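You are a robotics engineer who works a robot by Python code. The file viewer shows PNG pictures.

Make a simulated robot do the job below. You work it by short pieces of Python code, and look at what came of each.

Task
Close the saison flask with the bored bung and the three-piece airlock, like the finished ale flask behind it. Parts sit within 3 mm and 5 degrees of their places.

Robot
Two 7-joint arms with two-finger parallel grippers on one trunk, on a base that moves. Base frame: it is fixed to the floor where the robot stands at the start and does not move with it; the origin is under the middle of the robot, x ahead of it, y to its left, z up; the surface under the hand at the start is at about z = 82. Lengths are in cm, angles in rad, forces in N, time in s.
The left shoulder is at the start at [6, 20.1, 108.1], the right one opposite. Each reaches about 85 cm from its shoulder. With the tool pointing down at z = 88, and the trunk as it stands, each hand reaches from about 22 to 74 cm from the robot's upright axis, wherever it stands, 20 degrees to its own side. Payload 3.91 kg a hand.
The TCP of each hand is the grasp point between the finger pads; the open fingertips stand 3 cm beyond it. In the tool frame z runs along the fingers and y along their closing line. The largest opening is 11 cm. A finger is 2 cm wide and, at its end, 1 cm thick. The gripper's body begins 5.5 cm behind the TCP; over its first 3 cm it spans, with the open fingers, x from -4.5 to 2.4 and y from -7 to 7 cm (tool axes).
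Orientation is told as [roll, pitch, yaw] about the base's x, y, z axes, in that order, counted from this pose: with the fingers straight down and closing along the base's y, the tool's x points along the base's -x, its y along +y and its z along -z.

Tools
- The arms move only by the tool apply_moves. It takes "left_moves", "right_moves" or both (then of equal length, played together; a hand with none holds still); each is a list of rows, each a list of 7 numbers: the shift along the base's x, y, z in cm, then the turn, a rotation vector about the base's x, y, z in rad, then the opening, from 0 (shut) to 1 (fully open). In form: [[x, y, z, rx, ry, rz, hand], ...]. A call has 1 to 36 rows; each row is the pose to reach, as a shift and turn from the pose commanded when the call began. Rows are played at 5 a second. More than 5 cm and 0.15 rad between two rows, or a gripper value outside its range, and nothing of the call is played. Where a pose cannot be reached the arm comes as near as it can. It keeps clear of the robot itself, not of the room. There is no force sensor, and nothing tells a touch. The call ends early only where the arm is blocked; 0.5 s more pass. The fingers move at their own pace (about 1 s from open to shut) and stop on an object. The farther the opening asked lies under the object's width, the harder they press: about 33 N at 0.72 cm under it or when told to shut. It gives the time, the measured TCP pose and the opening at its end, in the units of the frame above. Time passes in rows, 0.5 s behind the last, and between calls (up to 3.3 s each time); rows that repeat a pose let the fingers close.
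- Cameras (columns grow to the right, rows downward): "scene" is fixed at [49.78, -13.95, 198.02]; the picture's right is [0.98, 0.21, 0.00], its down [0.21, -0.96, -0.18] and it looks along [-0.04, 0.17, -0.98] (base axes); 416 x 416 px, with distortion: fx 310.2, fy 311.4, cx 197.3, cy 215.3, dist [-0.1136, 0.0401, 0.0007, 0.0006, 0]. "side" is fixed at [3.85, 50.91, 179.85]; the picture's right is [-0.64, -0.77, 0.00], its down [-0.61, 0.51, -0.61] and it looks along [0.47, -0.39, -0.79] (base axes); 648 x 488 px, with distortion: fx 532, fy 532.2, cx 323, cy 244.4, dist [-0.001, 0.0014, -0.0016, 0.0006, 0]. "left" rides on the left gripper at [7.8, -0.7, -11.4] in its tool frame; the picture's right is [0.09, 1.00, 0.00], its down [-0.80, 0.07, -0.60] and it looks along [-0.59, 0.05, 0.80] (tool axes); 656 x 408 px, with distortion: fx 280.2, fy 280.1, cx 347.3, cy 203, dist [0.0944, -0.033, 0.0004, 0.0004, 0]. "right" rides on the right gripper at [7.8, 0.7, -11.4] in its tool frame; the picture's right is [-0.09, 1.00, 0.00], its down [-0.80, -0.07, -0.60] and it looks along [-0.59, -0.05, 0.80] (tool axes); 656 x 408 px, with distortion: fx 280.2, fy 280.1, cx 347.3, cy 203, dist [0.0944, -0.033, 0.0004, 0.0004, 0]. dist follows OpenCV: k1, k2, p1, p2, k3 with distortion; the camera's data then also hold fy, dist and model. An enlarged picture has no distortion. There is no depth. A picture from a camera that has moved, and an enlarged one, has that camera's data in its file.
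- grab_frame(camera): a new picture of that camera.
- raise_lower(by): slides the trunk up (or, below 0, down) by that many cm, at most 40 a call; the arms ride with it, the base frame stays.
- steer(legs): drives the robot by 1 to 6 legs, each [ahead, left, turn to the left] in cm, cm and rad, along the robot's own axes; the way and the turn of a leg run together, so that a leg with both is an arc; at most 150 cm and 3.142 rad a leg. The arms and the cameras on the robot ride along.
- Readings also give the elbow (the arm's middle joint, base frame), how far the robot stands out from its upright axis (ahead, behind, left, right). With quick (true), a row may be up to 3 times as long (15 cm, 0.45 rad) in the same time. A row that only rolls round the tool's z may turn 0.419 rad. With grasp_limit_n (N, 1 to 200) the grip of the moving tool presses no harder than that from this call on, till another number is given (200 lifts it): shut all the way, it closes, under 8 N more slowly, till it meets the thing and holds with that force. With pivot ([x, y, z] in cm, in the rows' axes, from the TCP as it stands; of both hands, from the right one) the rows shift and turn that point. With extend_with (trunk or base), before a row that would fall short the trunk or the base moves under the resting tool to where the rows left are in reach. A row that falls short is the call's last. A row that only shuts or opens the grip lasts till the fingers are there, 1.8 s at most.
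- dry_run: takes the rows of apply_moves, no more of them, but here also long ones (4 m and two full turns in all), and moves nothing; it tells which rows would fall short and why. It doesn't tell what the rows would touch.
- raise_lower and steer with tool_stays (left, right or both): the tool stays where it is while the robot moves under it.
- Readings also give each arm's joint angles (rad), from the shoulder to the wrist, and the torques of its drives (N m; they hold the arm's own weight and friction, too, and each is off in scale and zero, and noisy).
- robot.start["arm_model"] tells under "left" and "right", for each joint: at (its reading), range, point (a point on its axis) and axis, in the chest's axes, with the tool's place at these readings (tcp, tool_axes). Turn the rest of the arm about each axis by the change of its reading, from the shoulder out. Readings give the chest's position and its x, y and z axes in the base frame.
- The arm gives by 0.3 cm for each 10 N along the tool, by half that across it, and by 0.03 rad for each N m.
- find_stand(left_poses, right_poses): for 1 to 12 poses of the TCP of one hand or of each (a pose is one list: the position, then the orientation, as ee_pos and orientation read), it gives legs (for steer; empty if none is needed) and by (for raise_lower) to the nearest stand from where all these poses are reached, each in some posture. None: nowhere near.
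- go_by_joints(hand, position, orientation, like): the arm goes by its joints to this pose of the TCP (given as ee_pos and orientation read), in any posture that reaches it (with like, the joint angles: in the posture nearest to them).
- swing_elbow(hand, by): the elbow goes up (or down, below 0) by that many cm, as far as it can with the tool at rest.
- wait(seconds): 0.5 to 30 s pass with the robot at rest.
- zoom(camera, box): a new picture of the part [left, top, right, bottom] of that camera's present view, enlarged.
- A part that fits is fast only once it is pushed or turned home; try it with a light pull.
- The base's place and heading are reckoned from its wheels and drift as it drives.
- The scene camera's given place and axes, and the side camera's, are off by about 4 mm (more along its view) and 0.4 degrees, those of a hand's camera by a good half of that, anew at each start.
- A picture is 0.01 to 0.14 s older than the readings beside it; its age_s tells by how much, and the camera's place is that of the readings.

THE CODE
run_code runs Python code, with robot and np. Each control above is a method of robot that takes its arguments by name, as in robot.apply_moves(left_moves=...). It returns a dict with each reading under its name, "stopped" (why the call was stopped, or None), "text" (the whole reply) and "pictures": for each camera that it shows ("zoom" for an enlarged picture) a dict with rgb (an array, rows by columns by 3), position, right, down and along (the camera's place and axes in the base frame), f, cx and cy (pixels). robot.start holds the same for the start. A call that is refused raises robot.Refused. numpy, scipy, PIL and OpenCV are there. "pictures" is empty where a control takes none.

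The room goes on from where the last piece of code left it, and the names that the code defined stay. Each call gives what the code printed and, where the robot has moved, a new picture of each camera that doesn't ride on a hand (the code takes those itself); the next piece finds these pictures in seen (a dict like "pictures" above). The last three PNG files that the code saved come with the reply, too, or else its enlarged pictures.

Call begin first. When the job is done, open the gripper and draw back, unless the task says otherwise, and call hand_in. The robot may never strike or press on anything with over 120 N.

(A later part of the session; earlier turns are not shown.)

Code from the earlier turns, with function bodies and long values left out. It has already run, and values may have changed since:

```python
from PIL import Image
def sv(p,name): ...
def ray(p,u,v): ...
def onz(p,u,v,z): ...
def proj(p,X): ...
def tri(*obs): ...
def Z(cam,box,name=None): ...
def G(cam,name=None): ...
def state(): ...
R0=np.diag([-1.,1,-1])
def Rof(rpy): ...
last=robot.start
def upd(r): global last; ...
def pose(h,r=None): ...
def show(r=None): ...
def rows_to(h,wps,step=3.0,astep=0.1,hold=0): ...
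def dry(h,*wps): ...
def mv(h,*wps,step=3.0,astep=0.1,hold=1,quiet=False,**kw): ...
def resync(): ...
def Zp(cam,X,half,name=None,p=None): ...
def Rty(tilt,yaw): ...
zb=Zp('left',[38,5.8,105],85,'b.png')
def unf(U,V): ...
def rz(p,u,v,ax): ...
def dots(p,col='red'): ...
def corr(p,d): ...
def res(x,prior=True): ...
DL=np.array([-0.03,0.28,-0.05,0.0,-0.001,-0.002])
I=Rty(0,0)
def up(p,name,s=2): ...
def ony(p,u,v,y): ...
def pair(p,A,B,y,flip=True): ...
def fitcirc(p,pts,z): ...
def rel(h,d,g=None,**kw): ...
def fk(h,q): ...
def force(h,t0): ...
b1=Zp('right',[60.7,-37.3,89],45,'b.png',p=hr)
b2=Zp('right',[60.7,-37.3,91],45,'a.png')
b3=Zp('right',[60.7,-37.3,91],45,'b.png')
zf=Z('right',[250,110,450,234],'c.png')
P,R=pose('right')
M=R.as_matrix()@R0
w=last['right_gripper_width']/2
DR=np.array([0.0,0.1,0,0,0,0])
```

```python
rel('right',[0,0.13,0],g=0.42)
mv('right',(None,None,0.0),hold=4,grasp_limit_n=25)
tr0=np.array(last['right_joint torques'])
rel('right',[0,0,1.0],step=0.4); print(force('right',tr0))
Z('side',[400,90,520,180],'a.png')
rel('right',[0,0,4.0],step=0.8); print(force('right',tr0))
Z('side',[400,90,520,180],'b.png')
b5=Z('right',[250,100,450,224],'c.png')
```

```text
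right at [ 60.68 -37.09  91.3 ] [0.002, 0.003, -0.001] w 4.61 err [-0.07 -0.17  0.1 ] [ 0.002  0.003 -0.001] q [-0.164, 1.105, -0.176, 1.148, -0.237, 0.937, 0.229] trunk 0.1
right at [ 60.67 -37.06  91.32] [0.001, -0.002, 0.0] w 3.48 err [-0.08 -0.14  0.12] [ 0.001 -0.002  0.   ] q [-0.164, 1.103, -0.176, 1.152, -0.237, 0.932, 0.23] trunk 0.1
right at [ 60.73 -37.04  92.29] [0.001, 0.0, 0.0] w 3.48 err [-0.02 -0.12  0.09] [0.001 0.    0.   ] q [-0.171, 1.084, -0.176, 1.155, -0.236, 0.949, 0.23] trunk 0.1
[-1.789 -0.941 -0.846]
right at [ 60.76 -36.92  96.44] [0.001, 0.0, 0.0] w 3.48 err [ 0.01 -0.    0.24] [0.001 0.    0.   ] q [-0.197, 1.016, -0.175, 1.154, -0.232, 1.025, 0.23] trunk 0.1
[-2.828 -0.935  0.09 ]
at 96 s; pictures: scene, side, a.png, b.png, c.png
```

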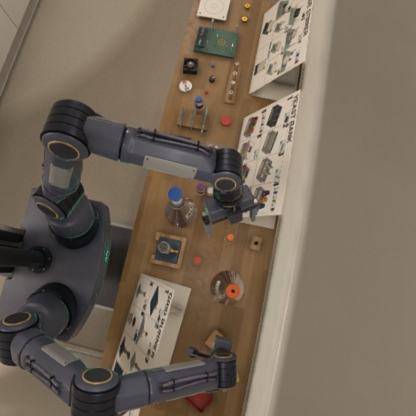

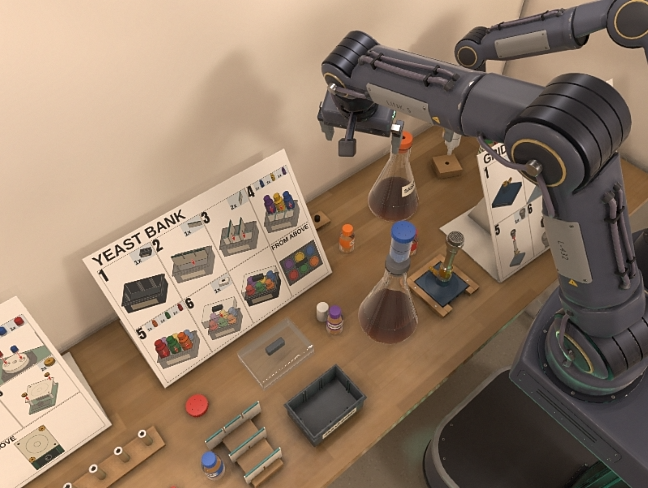

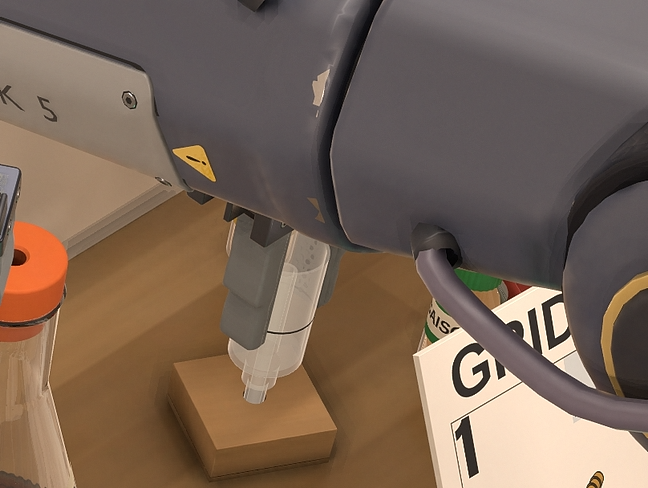

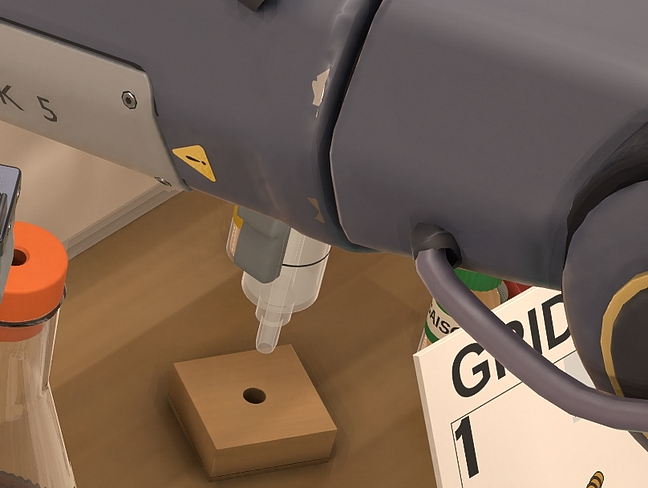

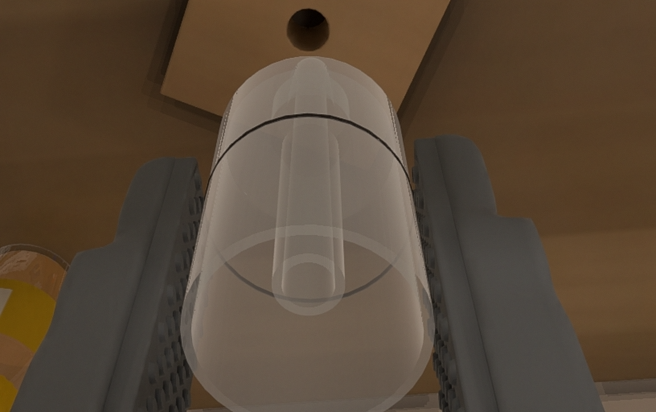

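```python
mv('left',([56.5,-2,109],Rty(1.05,-1.38),1),step=2); print(last['left_elbow'])
print(dry('right',([60.7,-37,116.5],I,0),([60.7,-17.7,116.5],I,0)))
mv('right',([60.7,-36,116.5],I,0),([60.7,-17.7,116.5],I,0),step=2,hold=2); print(last['right_elbow'])
hl=G('left','a.png')
v2=Zp('left',[60.7,-17.8,107],55,p=hl); up(v2,'b.png')
b6=Z('right',[270,80,430,180],'c.png')
```

```text
left at [ 56.39  -2.17 109.18] [-0.005, -1.054, -1.371] w 11.0 err [-0.11 -0.17  0.18] [-0.004  0.002  0.005] q [0.311, 0.696, 0.014, 1.391, 0.761, 1.211, -2.053] trunk 0.1
[26.79, 13.09, 136.46]
every row is in reach
right at [ 60.81 -17.63 116.72] [0.0, 0.0, 0.0] w 3.48 err [0.11 0.07 0.22] [0. 0. 0.] q [-0.541, 1.175, -0.133, 0.394, -0.188, 1.735, 0.464] trunk 0.1
[32.92, -31.56, 132.68]
at 105 s; pictures: scene, side, a.png, b.png, c.png
```

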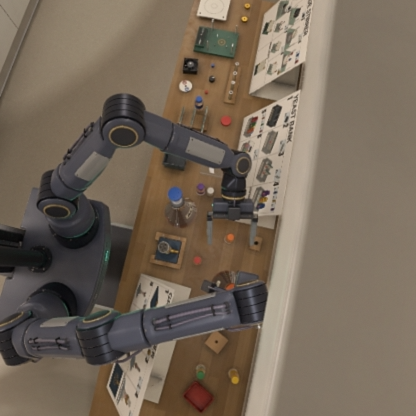

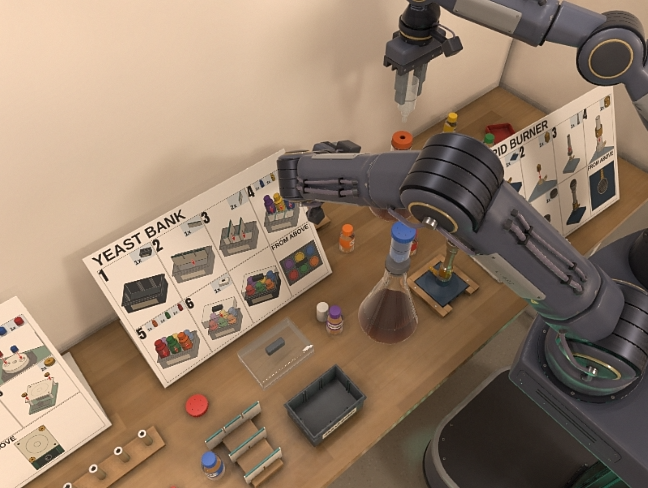

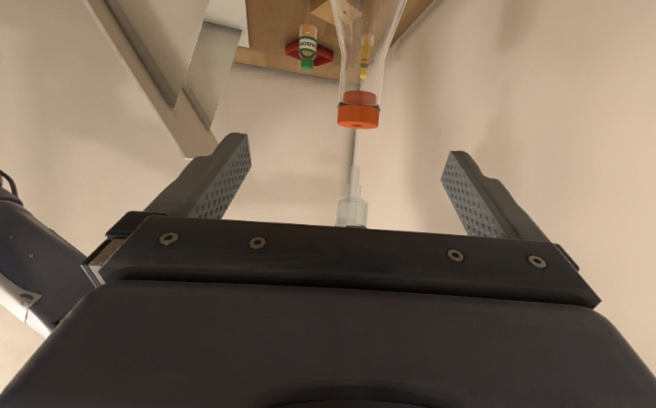

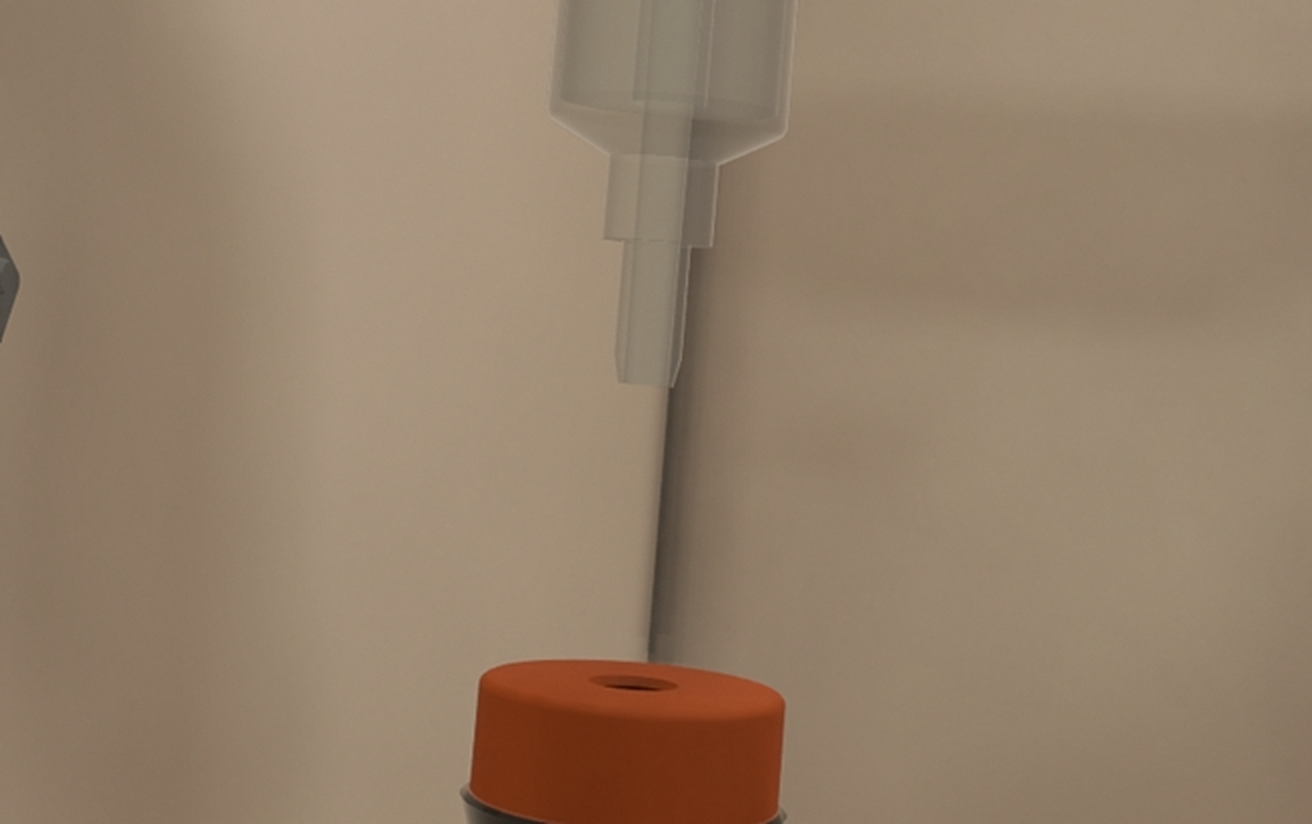

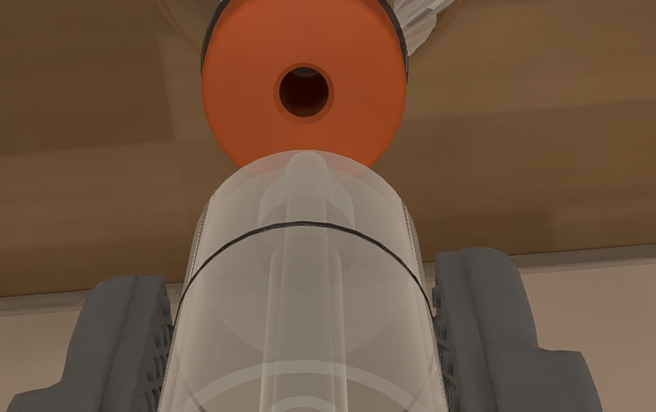

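```python
v2c=corr(v2,DL)
for n,(A,B) in dict(bodybot=((550,116),(787,133)),collar=((604,239),(712,247)),tip=((619,381),(676,386)),bore=((589,681),(678,686)),ftop=((480,680),(785,704))).items(): print(n,pair(v2c,A,B,-17.75))
b6c=corr(b6,DR)
print('bore',fitcirc(b6c,[(274,92),(335,92),(304,63),(304,123)],103.4))
print('stem', onz(b6c,306.5,170,107.75), 'line',fitcirc(b6c,[(185,285),(305,223),(427,284),(240,238),(370,237)],last['right_ee_pos'][2]-2.55))
```

```text
bodybot x 60.81 z 111.43 r 1.77 tilt 0.015
collar x 60.80 z 109.71 r 0.80 tilt 0.004
tip x 60.77 z 107.71 r 0.42 tilt 0.001
bore x 60.61 z 103.55 r 0.64 tilt -0.062
ftop x 60.65 z 103.43 r 2.21 tilt -0.042
bore (array([ 60.673, -17.937,   0.635]), np.float64(0.010338327364395439))
stem [ 60.719 -17.873 107.75 ] line (array([ 60.958, -17.854,   1.93 ]), np.float64(0.003045370382809498))
at 105 s; pictures: none, as the robot has not moved
```

```python
rel('right',[-0.14,-0.07,-3.8])
tr0=np.array(last['right_joint torques'])
v2=Zp('left',[60.7,-17.8,104.5],34); up(v2,'b.png')
b6=Z('right',[300,100,396,160],'c.png')
```

```text
right at [ 60.61 -18.05 112.85] [0.0, 0.0, 0.0] w 3.48 err [ 0.05 -0.28  0.15] [0. 0. 0.] q [-0.532, 1.136, -0.134, 0.59, -0.19, 1.576, 0.482] trunk 0.1
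at 106 s; pictures: scene, side, b.png, c.png
```

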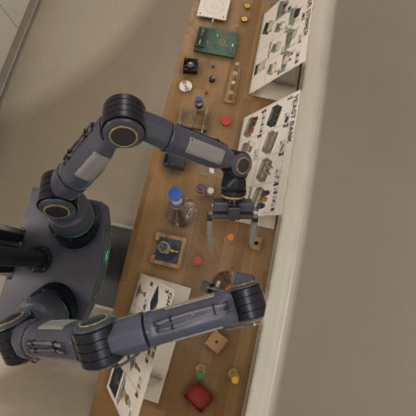

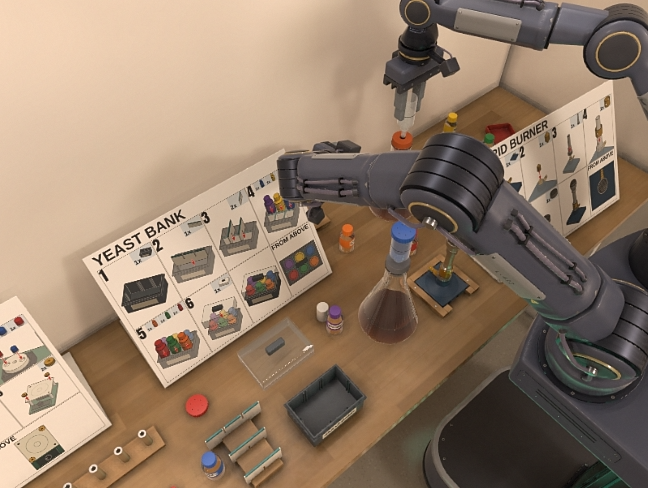

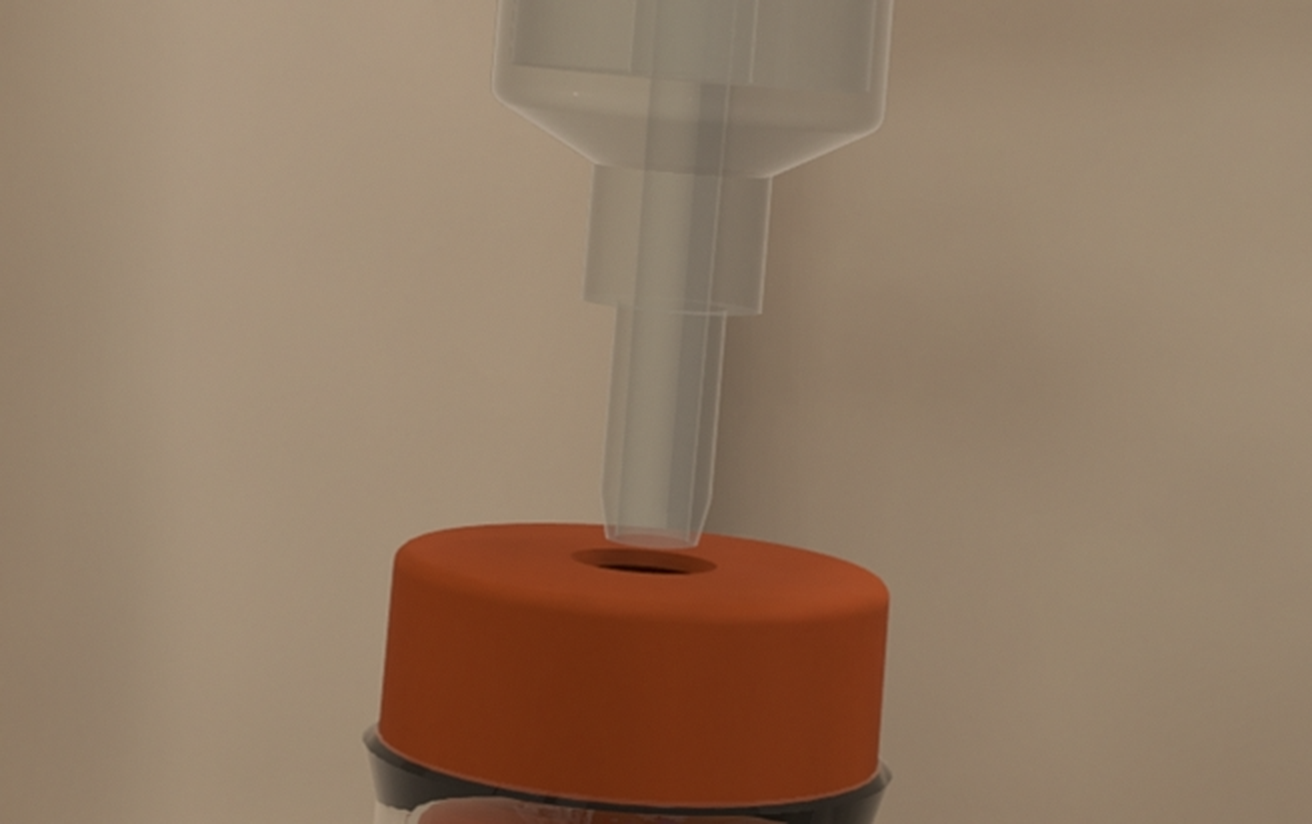

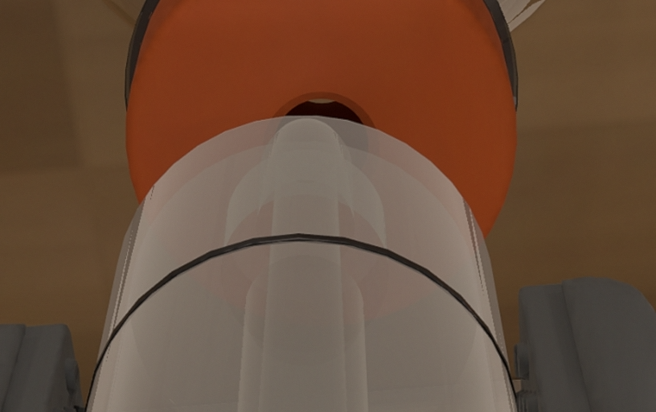

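```python
rel('right',[0.03,0.16,-0.1])
v2=Zp('left',[60.7,-17.8,104.5],34); up(v2,'b.png')
b6=Z('right',[300,100,396,160],'c.png')
```

```text
right at [ 60.62 -17.75 112.69] [0.0, 0.0, 0.0] w 3.48 err [ 0.03 -0.14  0.09] [0. 0. 0.] q [-0.534, 1.143, -0.134, 0.583, -0.188, 1.578, 0.483] trunk 0.1
at 107 s; pictures: scene, side, b.png, c.png
```

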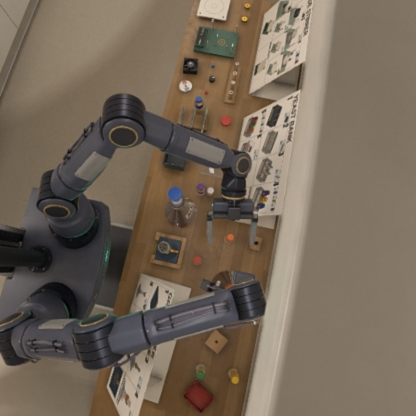

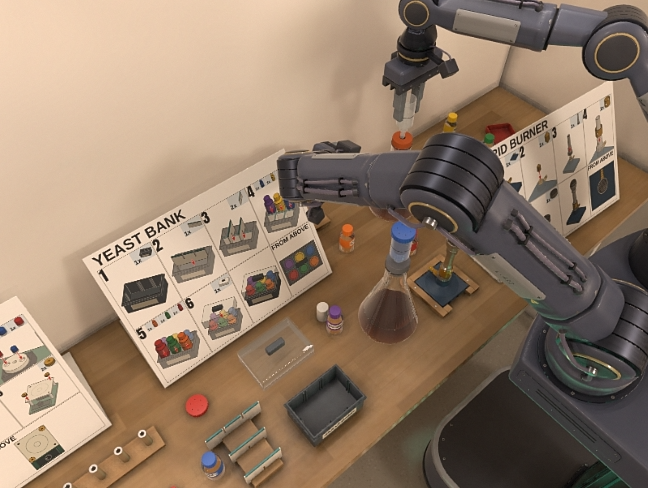

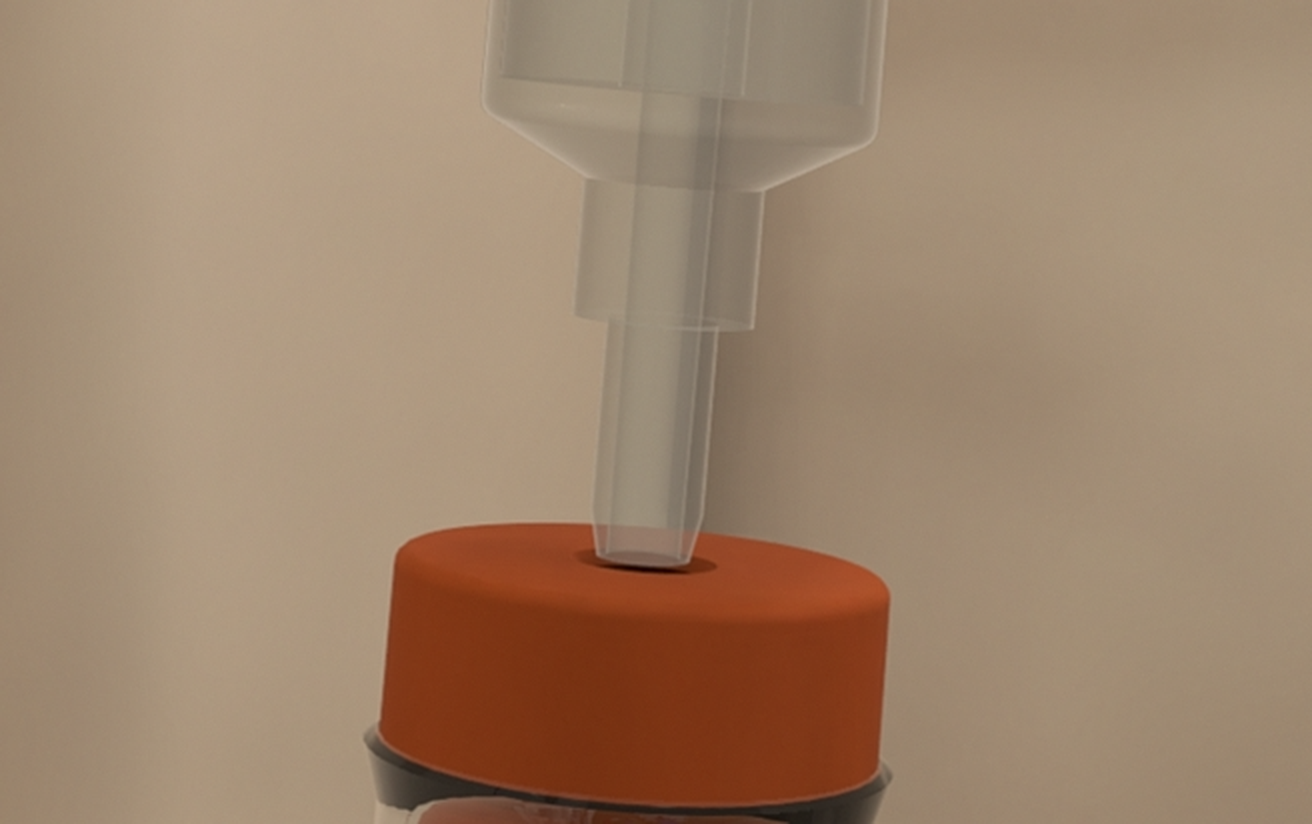

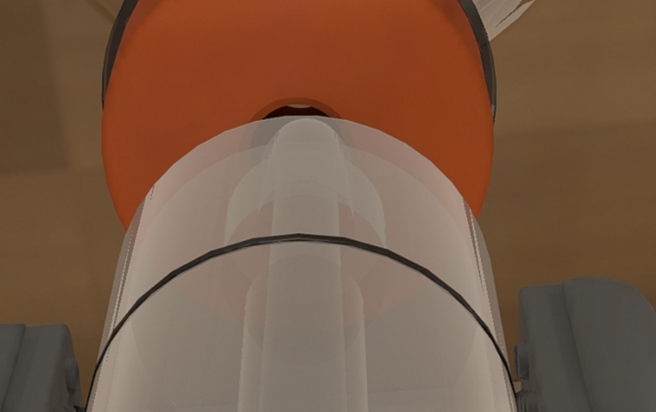

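```python
rel('right',[0.0,-0.04,-0.4],step=0.2); print('F',force('right',tr0))
for i in range(3):
    rel('right',[0,0,-0.4],step=0.2); F=force('right',tr0); print('F',F)
    if F[2]>8: break
v2=Zp('left',[60.7,-17.8,104.5],34); up(v2,'b.png')
b6=Z('right',[270,100,430,200],'c.png')
```

```text
right at [ 60.76 -17.72 112.3 ] [0.0, -0.002, 0.0] w 3.48 err [ 0.17 -0.07  0.1 ] [ 0.    -0.002  0.   ] q [-0.532, 1.141, -0.134, 0.597, -0.19, 1.564, 0.485] trunk 0.1
F [ 0.285  0.364 -0.057]
right at [ 60.6  -17.75 112.04] [-0.004, -0.003, -0.001] w 3.48 err [ 0.01 -0.1   0.24] [-0.004 -0.003 -0.001] q [-0.534, 1.14, -0.136, 0.613, -0.192, 1.55, 0.489] trunk 0.1
F [ 0.834 -0.826  1.652]
right at [ 60.65 -17.79 111.57] [0.001, 0.0, 0.0] w 3.48 err [ 0.06 -0.14  0.17] [0.001 0.    0.   ] q [-0.531, 1.138, -0.136, 0.628, -0.19, 1.534, 0.489] trunk 0.1
F [0.656 0.22  0.926]
right at [ 60.48 -17.86 111.23] [0.001, -0.002, 0.0] w 3.48 err [-0.11 -0.21  0.23] [ 0.001 -0.002  0.   ] q [-0.531, 1.138, -0.136, 0.639, -0.19, 1.524, 0.489] trunk 0.1
F [1.783 0.606 0.389]
at 110 s; pictures: scene, side, b.png, c.png
```

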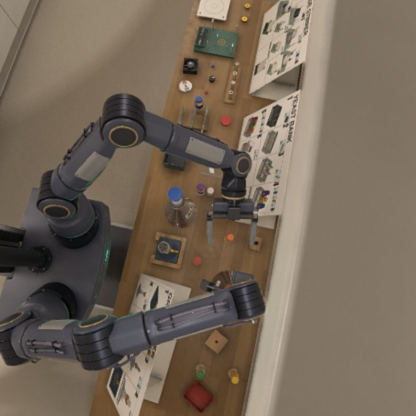

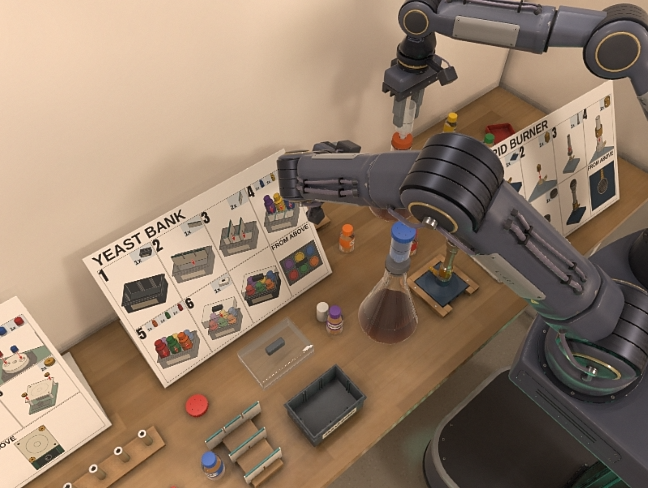

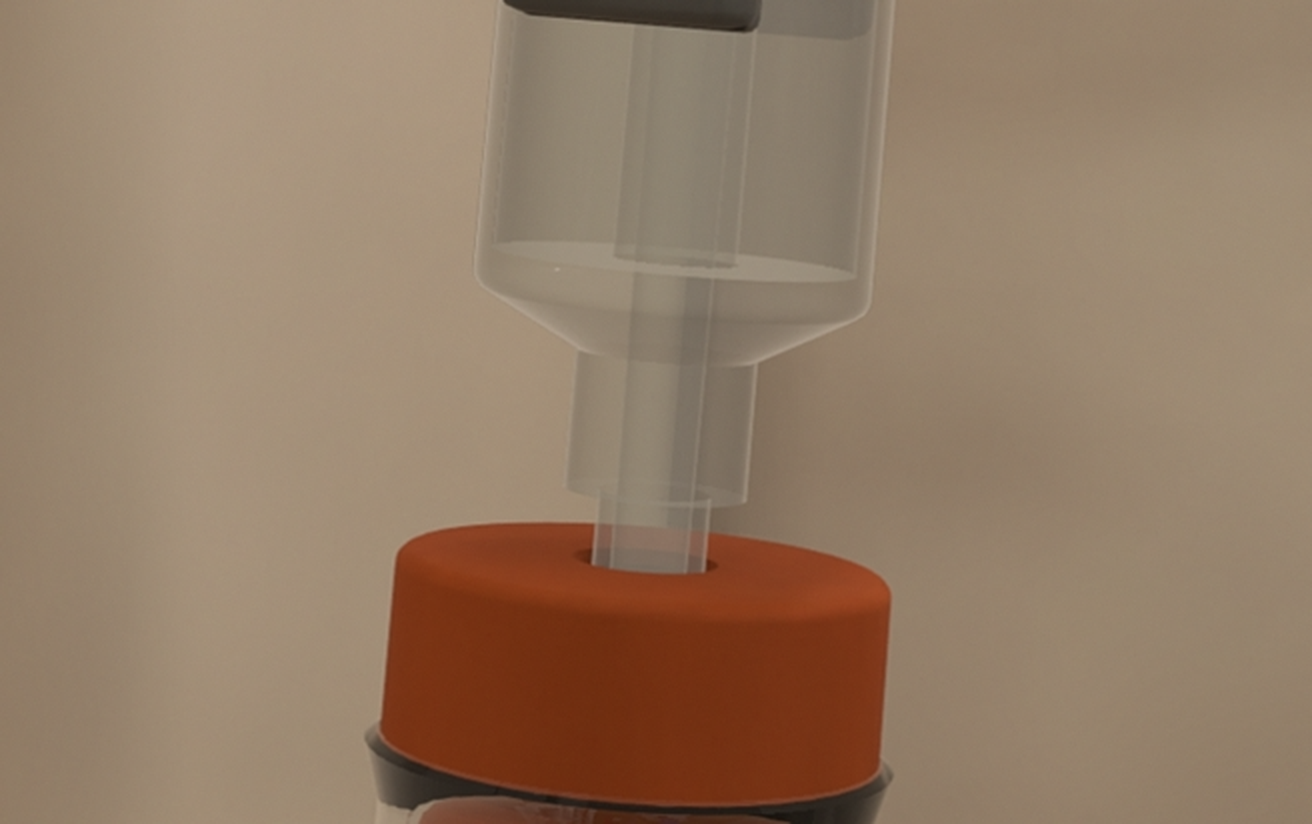

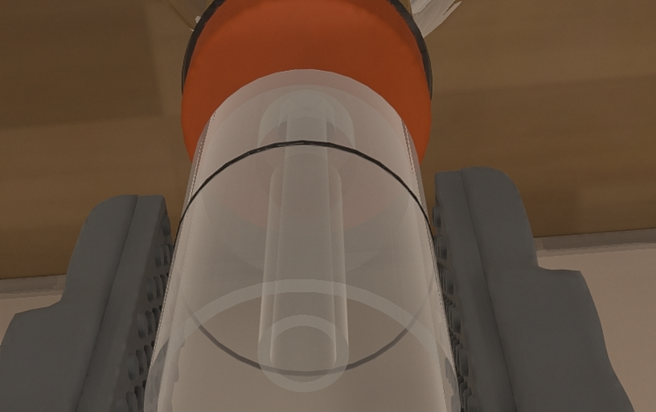

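```python
n=0
for i in range(7):
    rel('right',[0.01,0,-0.27]); F=force('right',tr0); print('F',F); n+=1
    if F[2]>15: break
v2=Zp('left',[60.7,-17.8,104.5],34); up(v2,'b.png')
b6=Z('right',[270,100,430,200],'c.png')
```

```text
right at [ 60.54 -17.79 110.92] [-0.001, -0.002, 0.0] w 3.48 err [-0.06 -0.14  0.19] [-0.001 -0.002 -0.   ] q [-0.532, 1.138, -0.136, 0.646, -0.192, 1.517, 0.49] trunk 0.1
F [ 1.557 -0.924  1.728]
right at [ 60.63 -17.74 110.7 ] [-0.004, -0.003, 0.0] w 3.48 err [ 0.02 -0.09  0.24] [-0.004 -0.003 -0.   ] q [-0.531, 1.14, -0.136, 0.653, -0.192, 1.508, 0.492] trunk 0.1
F [ 1.377 -1.598  2.047]
right at [ 60.65 -17.78 110.71] [-0.002, -0.006, 0.0] w 3.48 err [ 0.03 -0.13  0.52] [-0.002 -0.006 -0.   ] q [-0.529, 1.14, -0.136, 0.653, -0.192, 1.508, 0.49] trunk 0.1
F [ 2.698 -0.533  5.3  ]
right at [ 60.64 -17.77 110.69] [-0.002, -0.004, 0.0] w 3.48 err [ 0.01 -0.12  0.77] [-0.002 -0.004 -0.   ] q [-0.529, 1.141, -0.136, 0.649, -0.192, 1.508, 0.49] trunk 0.1
F [ 2.677 -0.93   9.023]
right at [ 60.66 -17.78 110.68] [-0.001, -0.002, 0.001] w 3.48 err [ 0.02 -0.13  1.03] [-0.001 -0.002  0.001] q [-0.525, 1.147, -0.134, 0.641, -0.19, 1.513, 0.489] trunk 0.1
F [ 1.149 -0.111 12.364]
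right at [ 60.66 -17.78 110.68] [0.001, -0.004, 0.001] w 3.48 err [ 0.01 -0.13  1.3 ] [ 0.001 -0.004  0.001] q [-0.525, 1.147, -0.134, 0.639, -0.19, 1.513, 0.487] trunk 0.1
F [ 0.641 -0.181 16.443]
at 115 s; pictures: scene, side, b.png, c.png
```

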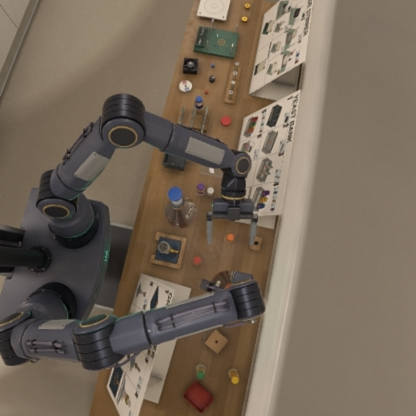

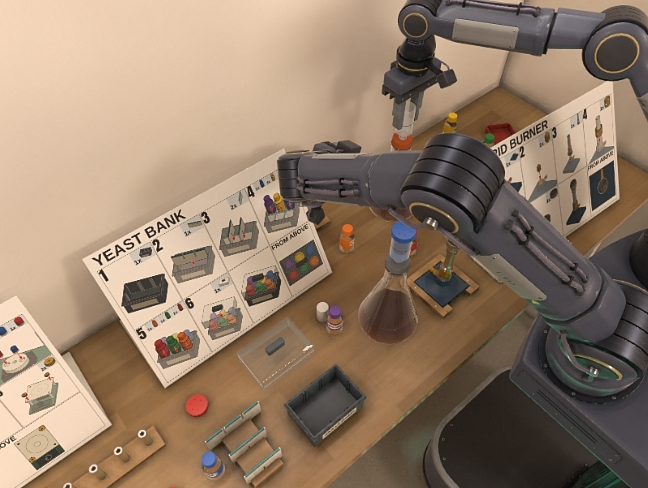

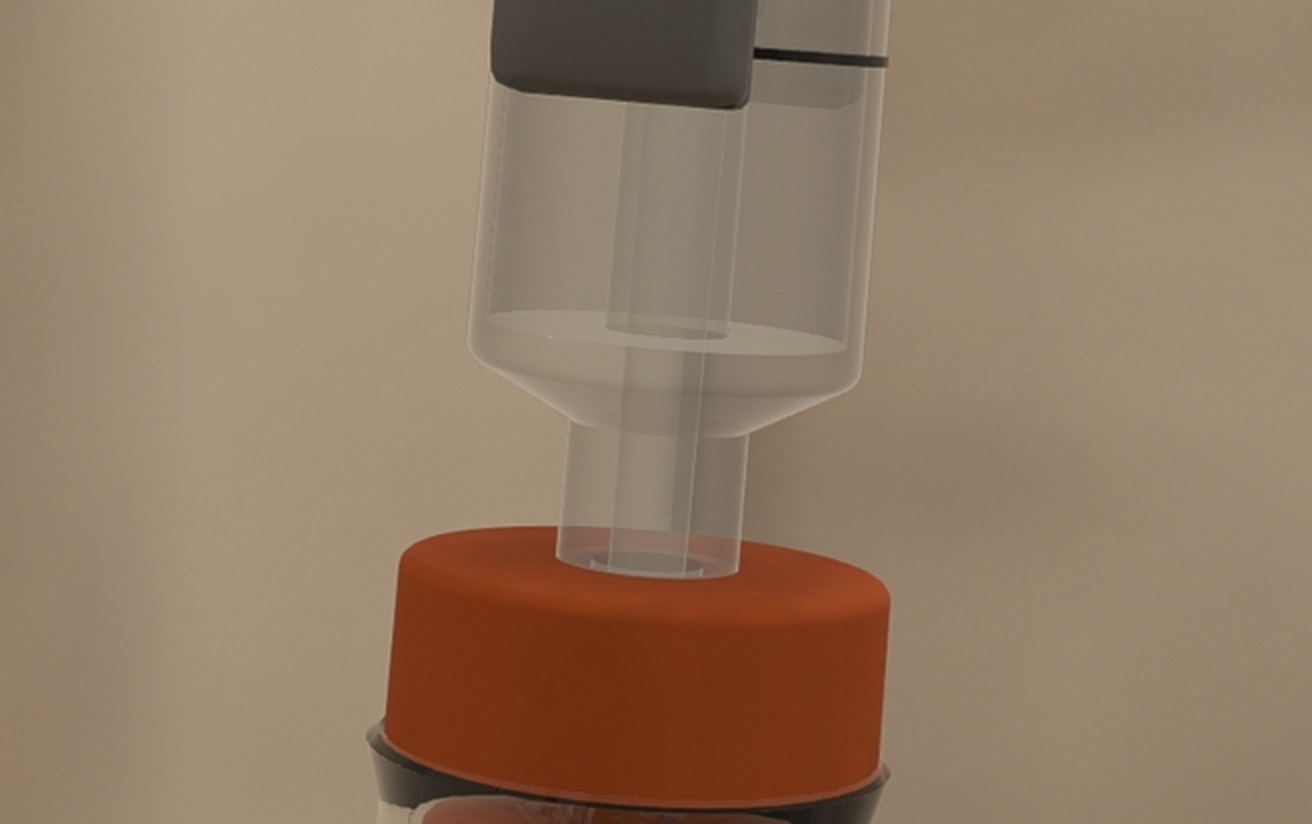

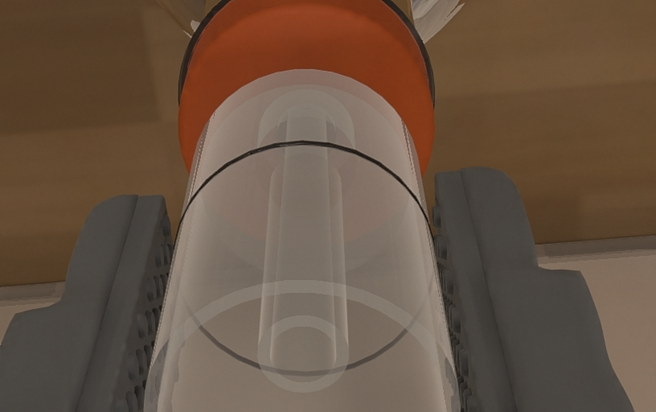

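```python
rel('right',[-0.03,0,1.15],step=0.35); print('F',force('right',tr0))
va=Zp('left',[60.7,-17.8,104.5],34); up(va,'a.png',1)
for i in range(3):
    rel('right',[0,0,0.17]); F=force('right',tr0); print('F',F)
    if F[2]<-3: break
vb=Zp('left',[60.7,-17.8,104.5],34); up(vb,'b.png',1)
```

```text
right at [ 60.65 -17.73 110.7 ] [-0.003, -0.003, 0.001] w 3.48 err [ 0.03 -0.08  0.17] [-0.003 -0.003  0.001] q [-0.531, 1.141, -0.138, 0.648, -0.192, 1.511, 0.49] trunk 0.1
F [ 1.749 -0.636 -0.165]
right at [ 60.65 -17.81 110.79] [0.0, -0.003, -0.002] w 3.48 err [ 0.03 -0.16  0.09] [-0.    -0.003 -0.002] q [-0.529, 1.138, -0.136, 0.649, -0.19, 1.511, 0.49] trunk 0.1
F [ 0.281 -0.135 -0.672]
right at [ 60.55 -17.79 111.11] [0.0, -0.002, -0.002] w 3.48 err [-0.07 -0.14  0.24] [-0.    -0.002 -0.002] q [-0.529, 1.143, -0.134, 0.632, -0.19, 1.525, 0.489] trunk 0.1
F [-1.058 -0.255  0.738]
right at [ 60.61 -17.89 111.09] [0.0, 0.001, 0.0] w 3.48 err [-0.01 -0.24  0.05] [0.    0.001 0.   ] q [-0.529, 1.14, -0.134, 0.634, -0.188, 1.527, 0.487] trunk 0.1
F [-0.992 -0.15   0.393]
at 118 s; pictures: scene, side, a.png, b.png
```

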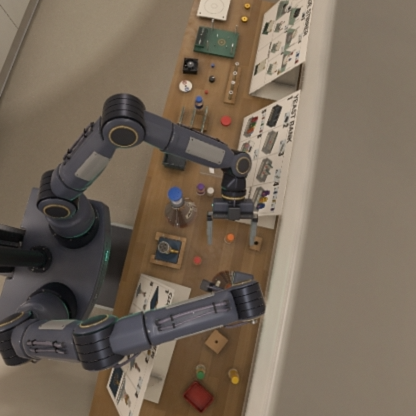

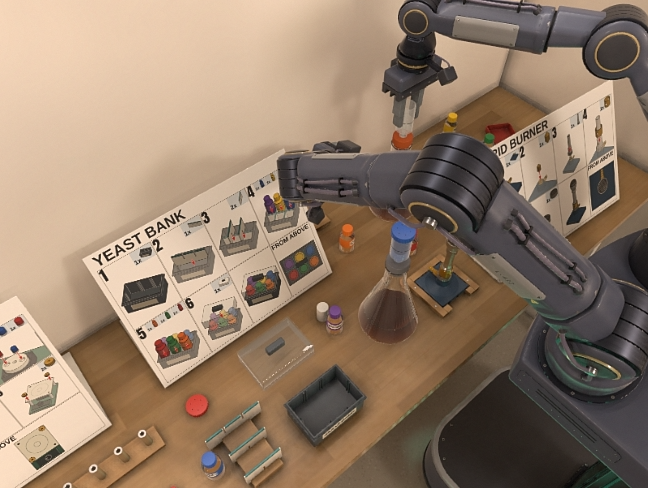

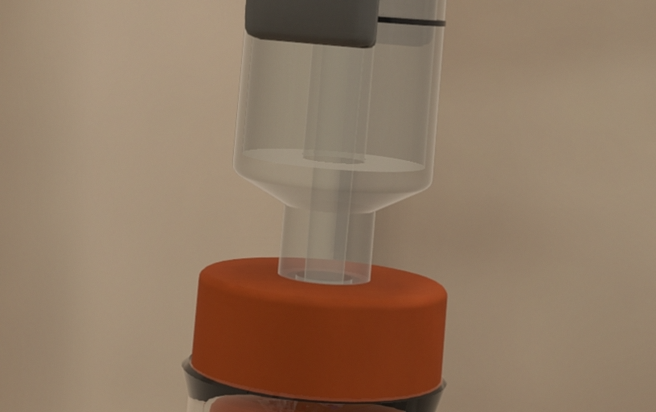

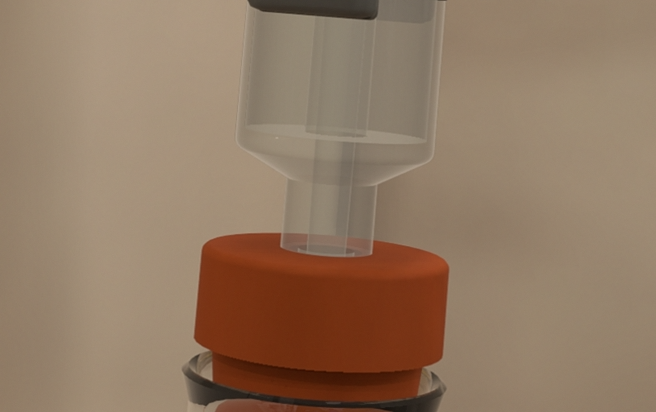

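```python
BX=[300,85,420,160]
pics=[]
def snap(): 
    p=Z('left',BX); pics.append(p); return p
rel('right',[0,0,-0.45],step=0.2); print('F',force('right',tr0)); snap()
for i in range(7):
    rel('right',[0.005,0,-0.3]); F=force('right',tr0); print('F',F); snap()
    if F[2]>23: break
def strip(ps,name,box=(170,60,500,330),cols=4):
    ims=[p['rgb'][::-1,::-1][box[1]:box[3],box[0]:box[2]] for p in ps]
    while len(ims)%cols: ims.append(np.zeros_like(ims[0]))
    Image.fromarray(np.vstack([np.hstack(ims[i:i+cols]) for i in range(0,len(ims),cols)])).save(name)
strip(pics,'a.png',box=(150,100,480,400))
```

```text
right at [ 60.5  -17.86 110.73] [0.0, 0.001, 0.0] w 3.48 err [-0.12 -0.21  0.14] [0.    0.001 0.   ] q [-0.527, 1.143, -0.134, 0.641, -0.188, 1.518, 0.489] trunk 0.1
F [-0.535  0.182  0.283]
right at [ 60.55 -17.92 110.63] [0.002, -0.001, 0.0] w 3.48 err [-0.075 -0.27   0.34 ] [ 0.002 -0.001  0.   ] q [-0.527, 1.141, -0.134, 0.649, -0.188, 1.51, 0.489] trunk 0.1
F [-0.12   0.127  2.949]
right at [ 60.55 -17.93 110.63] [0.003, -0.004, 0.0] w 3.48 err [-0.08 -0.28  0.64] [ 0.003 -0.004  0.   ] q [-0.525, 1.141, -0.134, 0.649, -0.188, 1.508, 0.489] trunk 0.1
F [0.969 0.431 7.686]
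right at [ 60.54 -17.92 110.63] [0.001, -0.005, 0.0] w 3.48 err [-0.095 -0.27   0.94 ] [ 0.001 -0.005  0.   ] q [-0.527, 1.143, -0.134, 0.648, -0.19, 1.51, 0.489] trunk 0.1
F [ 1.808 -0.002 12.68 ]
right at [ 60.55 -17.92 110.61] [0.001, -0.007, 0.0] w 3.48 err [-0.09 -0.27  1.22] [ 0.001 -0.007  0.   ] q [-0.527, 1.143, -0.136, 0.649, -0.19, 1.504, 0.49] trunk 0.1
F [ 4.089  0.613 17.345]
right at [ 60.6  -17.94 110.51] [0.003, -0.012, -0.002] w 3.48 err [-0.045 -0.29   1.42 ] [ 0.003 -0.012 -0.002] q [-0.527, 1.143, -0.136, 0.651, -0.192, 1.497, 0.492] trunk 0.1
F [ 1.314 -0.247 20.729]
right at [ 60.63 -17.81 110.1 ] [0.001, -0.012, -0.002] w 3.46 err [-0.02 -0.16  1.31] [ 0.001 -0.012 -0.002] q [-0.525, 1.145, -0.138, 0.66, -0.192, 1.487, 0.494] trunk 0.1
F [ 2.332 -0.064 18.37 ]
right at [ 60.69 -17.88 109.82] [0.003, -0.012, -0.004] w 3.47 err [ 0.035 -0.23   1.33 ] [ 0.003 -0.012 -0.004] q [-0.525, 1.147, -0.138, 0.665, -0.192, 1.48, 0.494] trunk 0.1
F [ 3.142  0.546 18.849]
at 124 s; pictures: scene, side, a.png
```

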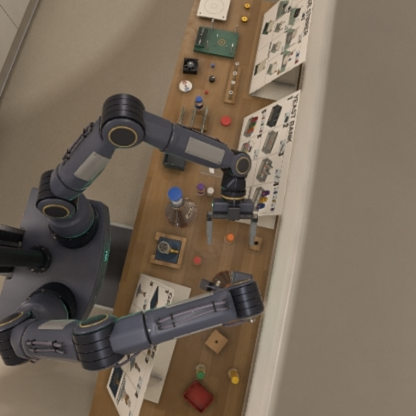

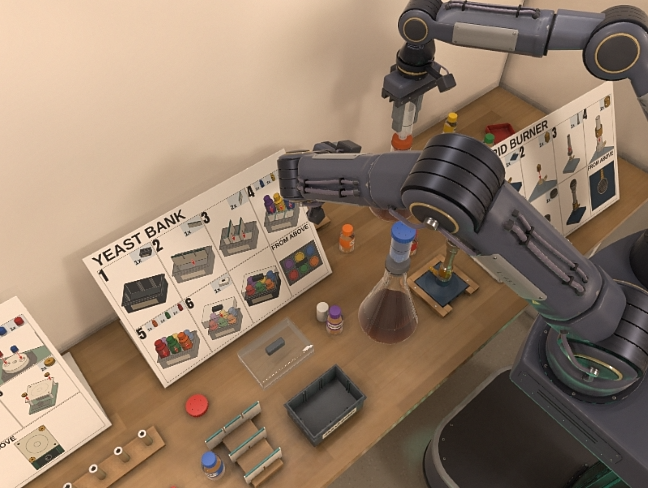

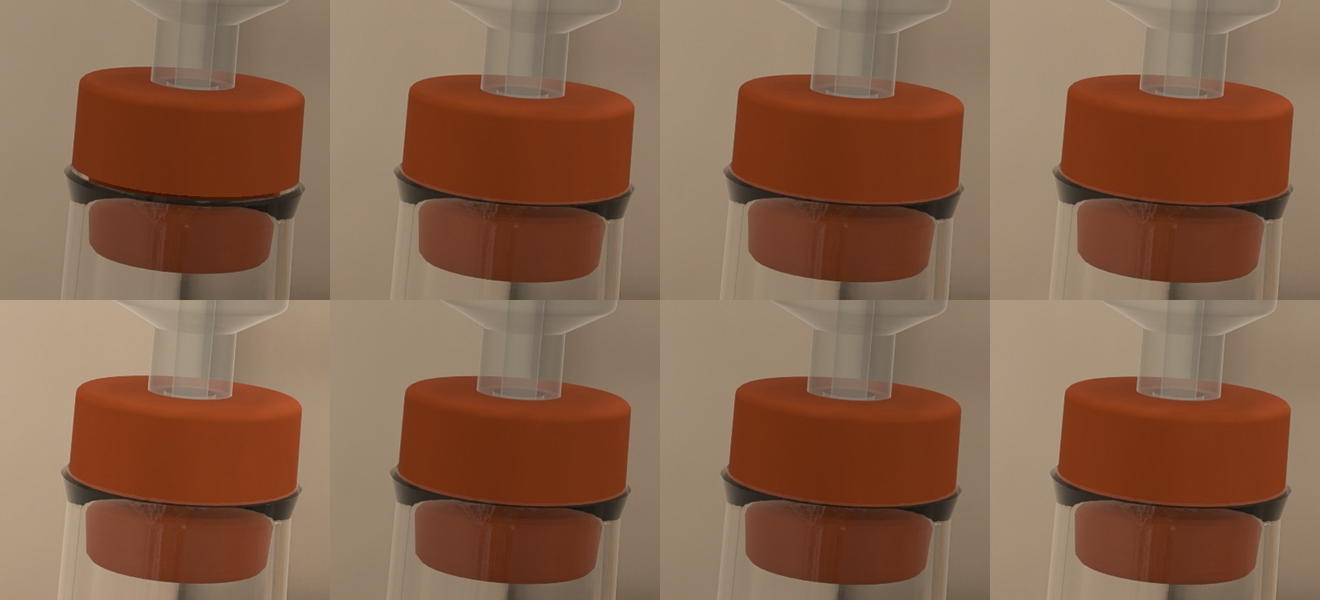

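```python
pics=[]
rel('right',[-0.03,0,0.9],step=0.2); print('F',force('right',tr0)); snap()
def otop(p):
    im=p['rgb'].astype(float)[::-1,::-1]; m=(im[...,0]>2.2*im[...,1])&(im[...,0]>70)
    ys,xs=np.nonzero(m); return ys.min(),xs.min(),xs.max()
print(otop(pics[-1]))
for i in range(7):
    rel('right',[0,0,0.1],quiet=True); F=force('right',tr0); p=snap(); print(i,last['right_ee_pos'],'F',F,otop(p))
    if F[2]<-3.0 or otop(pics[0])[0]-otop(p)[0]>9: break
strip(pics,'a.png',box=(150,100,480,400))
```

```text
right at [ 60.73 -17.86 109.83] [0.0, -0.007, -0.003] w 3.45 err [ 0.105 -0.21   0.44 ] [-0.    -0.007 -0.003] q [-0.525, 1.147, -0.138, 0.663, -0.192, 1.487, 0.492] trunk 0.1
F [ 2.019 -0.039  4.888]
(np.int64(186), np.int64(222), np.int64(449))
0 [60.74, -17.86, 109.84] F [ 0.816 -0.709  4.068] (np.int64(183), np.int64(223), np.int64(450))
1 [60.71, -17.86, 109.83] F [3.117 0.094 2.504] (np.int64(186), np.int64(224), np.int64(451))
2 [60.7, -17.84, 109.84] F [ 4.034 -0.117  1.676] (np.int64(183), np.int64(225), np.int64(451))
3 [60.73, -17.86, 109.84] F [ 2.632  0.344 -0.149] (np.int64(189), np.int64(225), np.int64(451))
4 [60.69, -17.66, 109.97] F [ 1.295 -1.093 -0.401] (np.int64(180), np.int64(225), np.int64(451))
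5 [60.6, -17.84, 110.07] F [ 0.917 -0.022 -0.479] (np.int64(174), np.int64(226), np.int64(453))
at 130 s; pictures: scene, side, a.png
```

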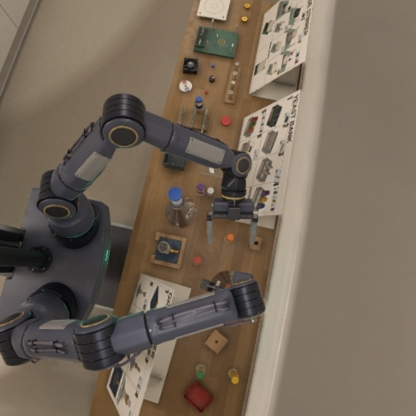

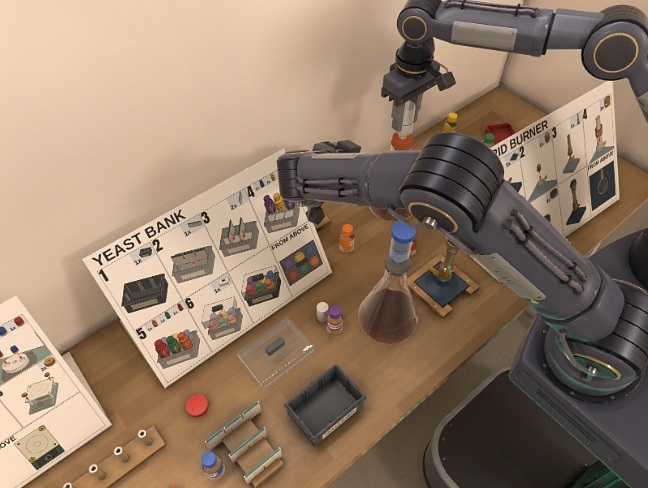

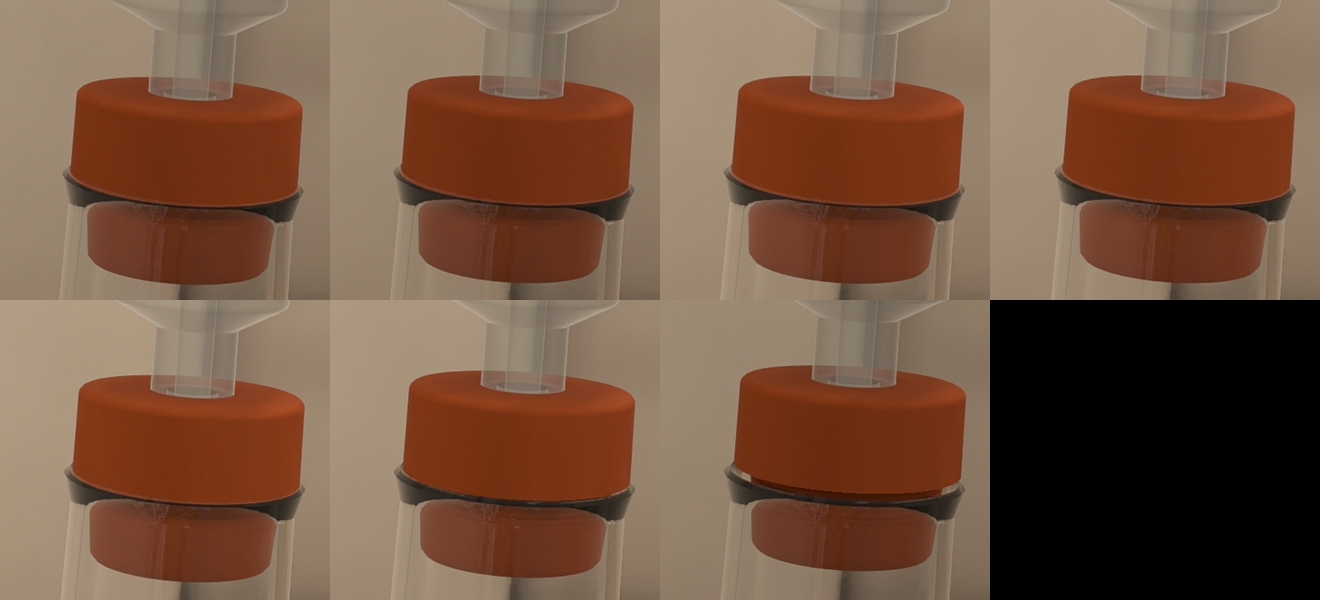

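```python
mv('right',(None,None,0.0),hold=3,grasp_limit_n=200)
rel('right',[0,0,2.0],step=0.4); print('F',force('right',tr0))
pics=[]; snap()
b7=Z('right',[270,100,430,200],'b.png')
rel('right',[0,0,-1.2],step=0.3); print('F',force('right',tr0)); snap()
rel('right',[0,0,-0.8],step=0.3); print('F',force('right',tr0)); snap()
b8=Z('right',[270,100,430,200],'c.png')
strip(pics,'a.png',box=(150,30,480,400),cols=3)
```

```text
right at [ 60.58 -17.85 110.09] [-0.002, -0.003, 0.002] w 3.45 err [-0.045 -0.2    0.1  ] [-0.002 -0.003  0.002] q [-0.527, 1.145, -0.138, 0.658, -0.192, 1.496, 0.49] trunk 0.1
right at [ 60.59 -17.8  112.1 ] [-0.002, -0.002, 0.002] w 3.45 err [-0.035 -0.15   0.11 ] [-0.002 -0.002  0.002] q [-0.534, 1.141, -0.136, 0.604, -0.19, 1.557, 0.487] trunk 0.1
F [-0.026  0.317  0.404]
right at [ 60.65 -17.75 110.89] [-0.002, -0.002, 0.002] w 3.45 err [ 0.025 -0.1    0.1  ] [-0.002 -0.002  0.002] q [-0.529, 1.143, -0.136, 0.639, -0.19, 1.52, 0.489] trunk 0.1
F [-0.812  0.063  0.015]
right at [ 60.62 -17.76 110.13] [-0.002, -0.005, 0.002] w 3.45 err [-0.005 -0.11   0.14 ] [-0.002 -0.005  0.002] q [-0.527, 1.143, -0.138, 0.661, -0.192, 1.494, 0.49] trunk 0.1
F [2.145 0.977 0.357]
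at 135 s; pictures: scene, side, b.png, c.png, a.png
```

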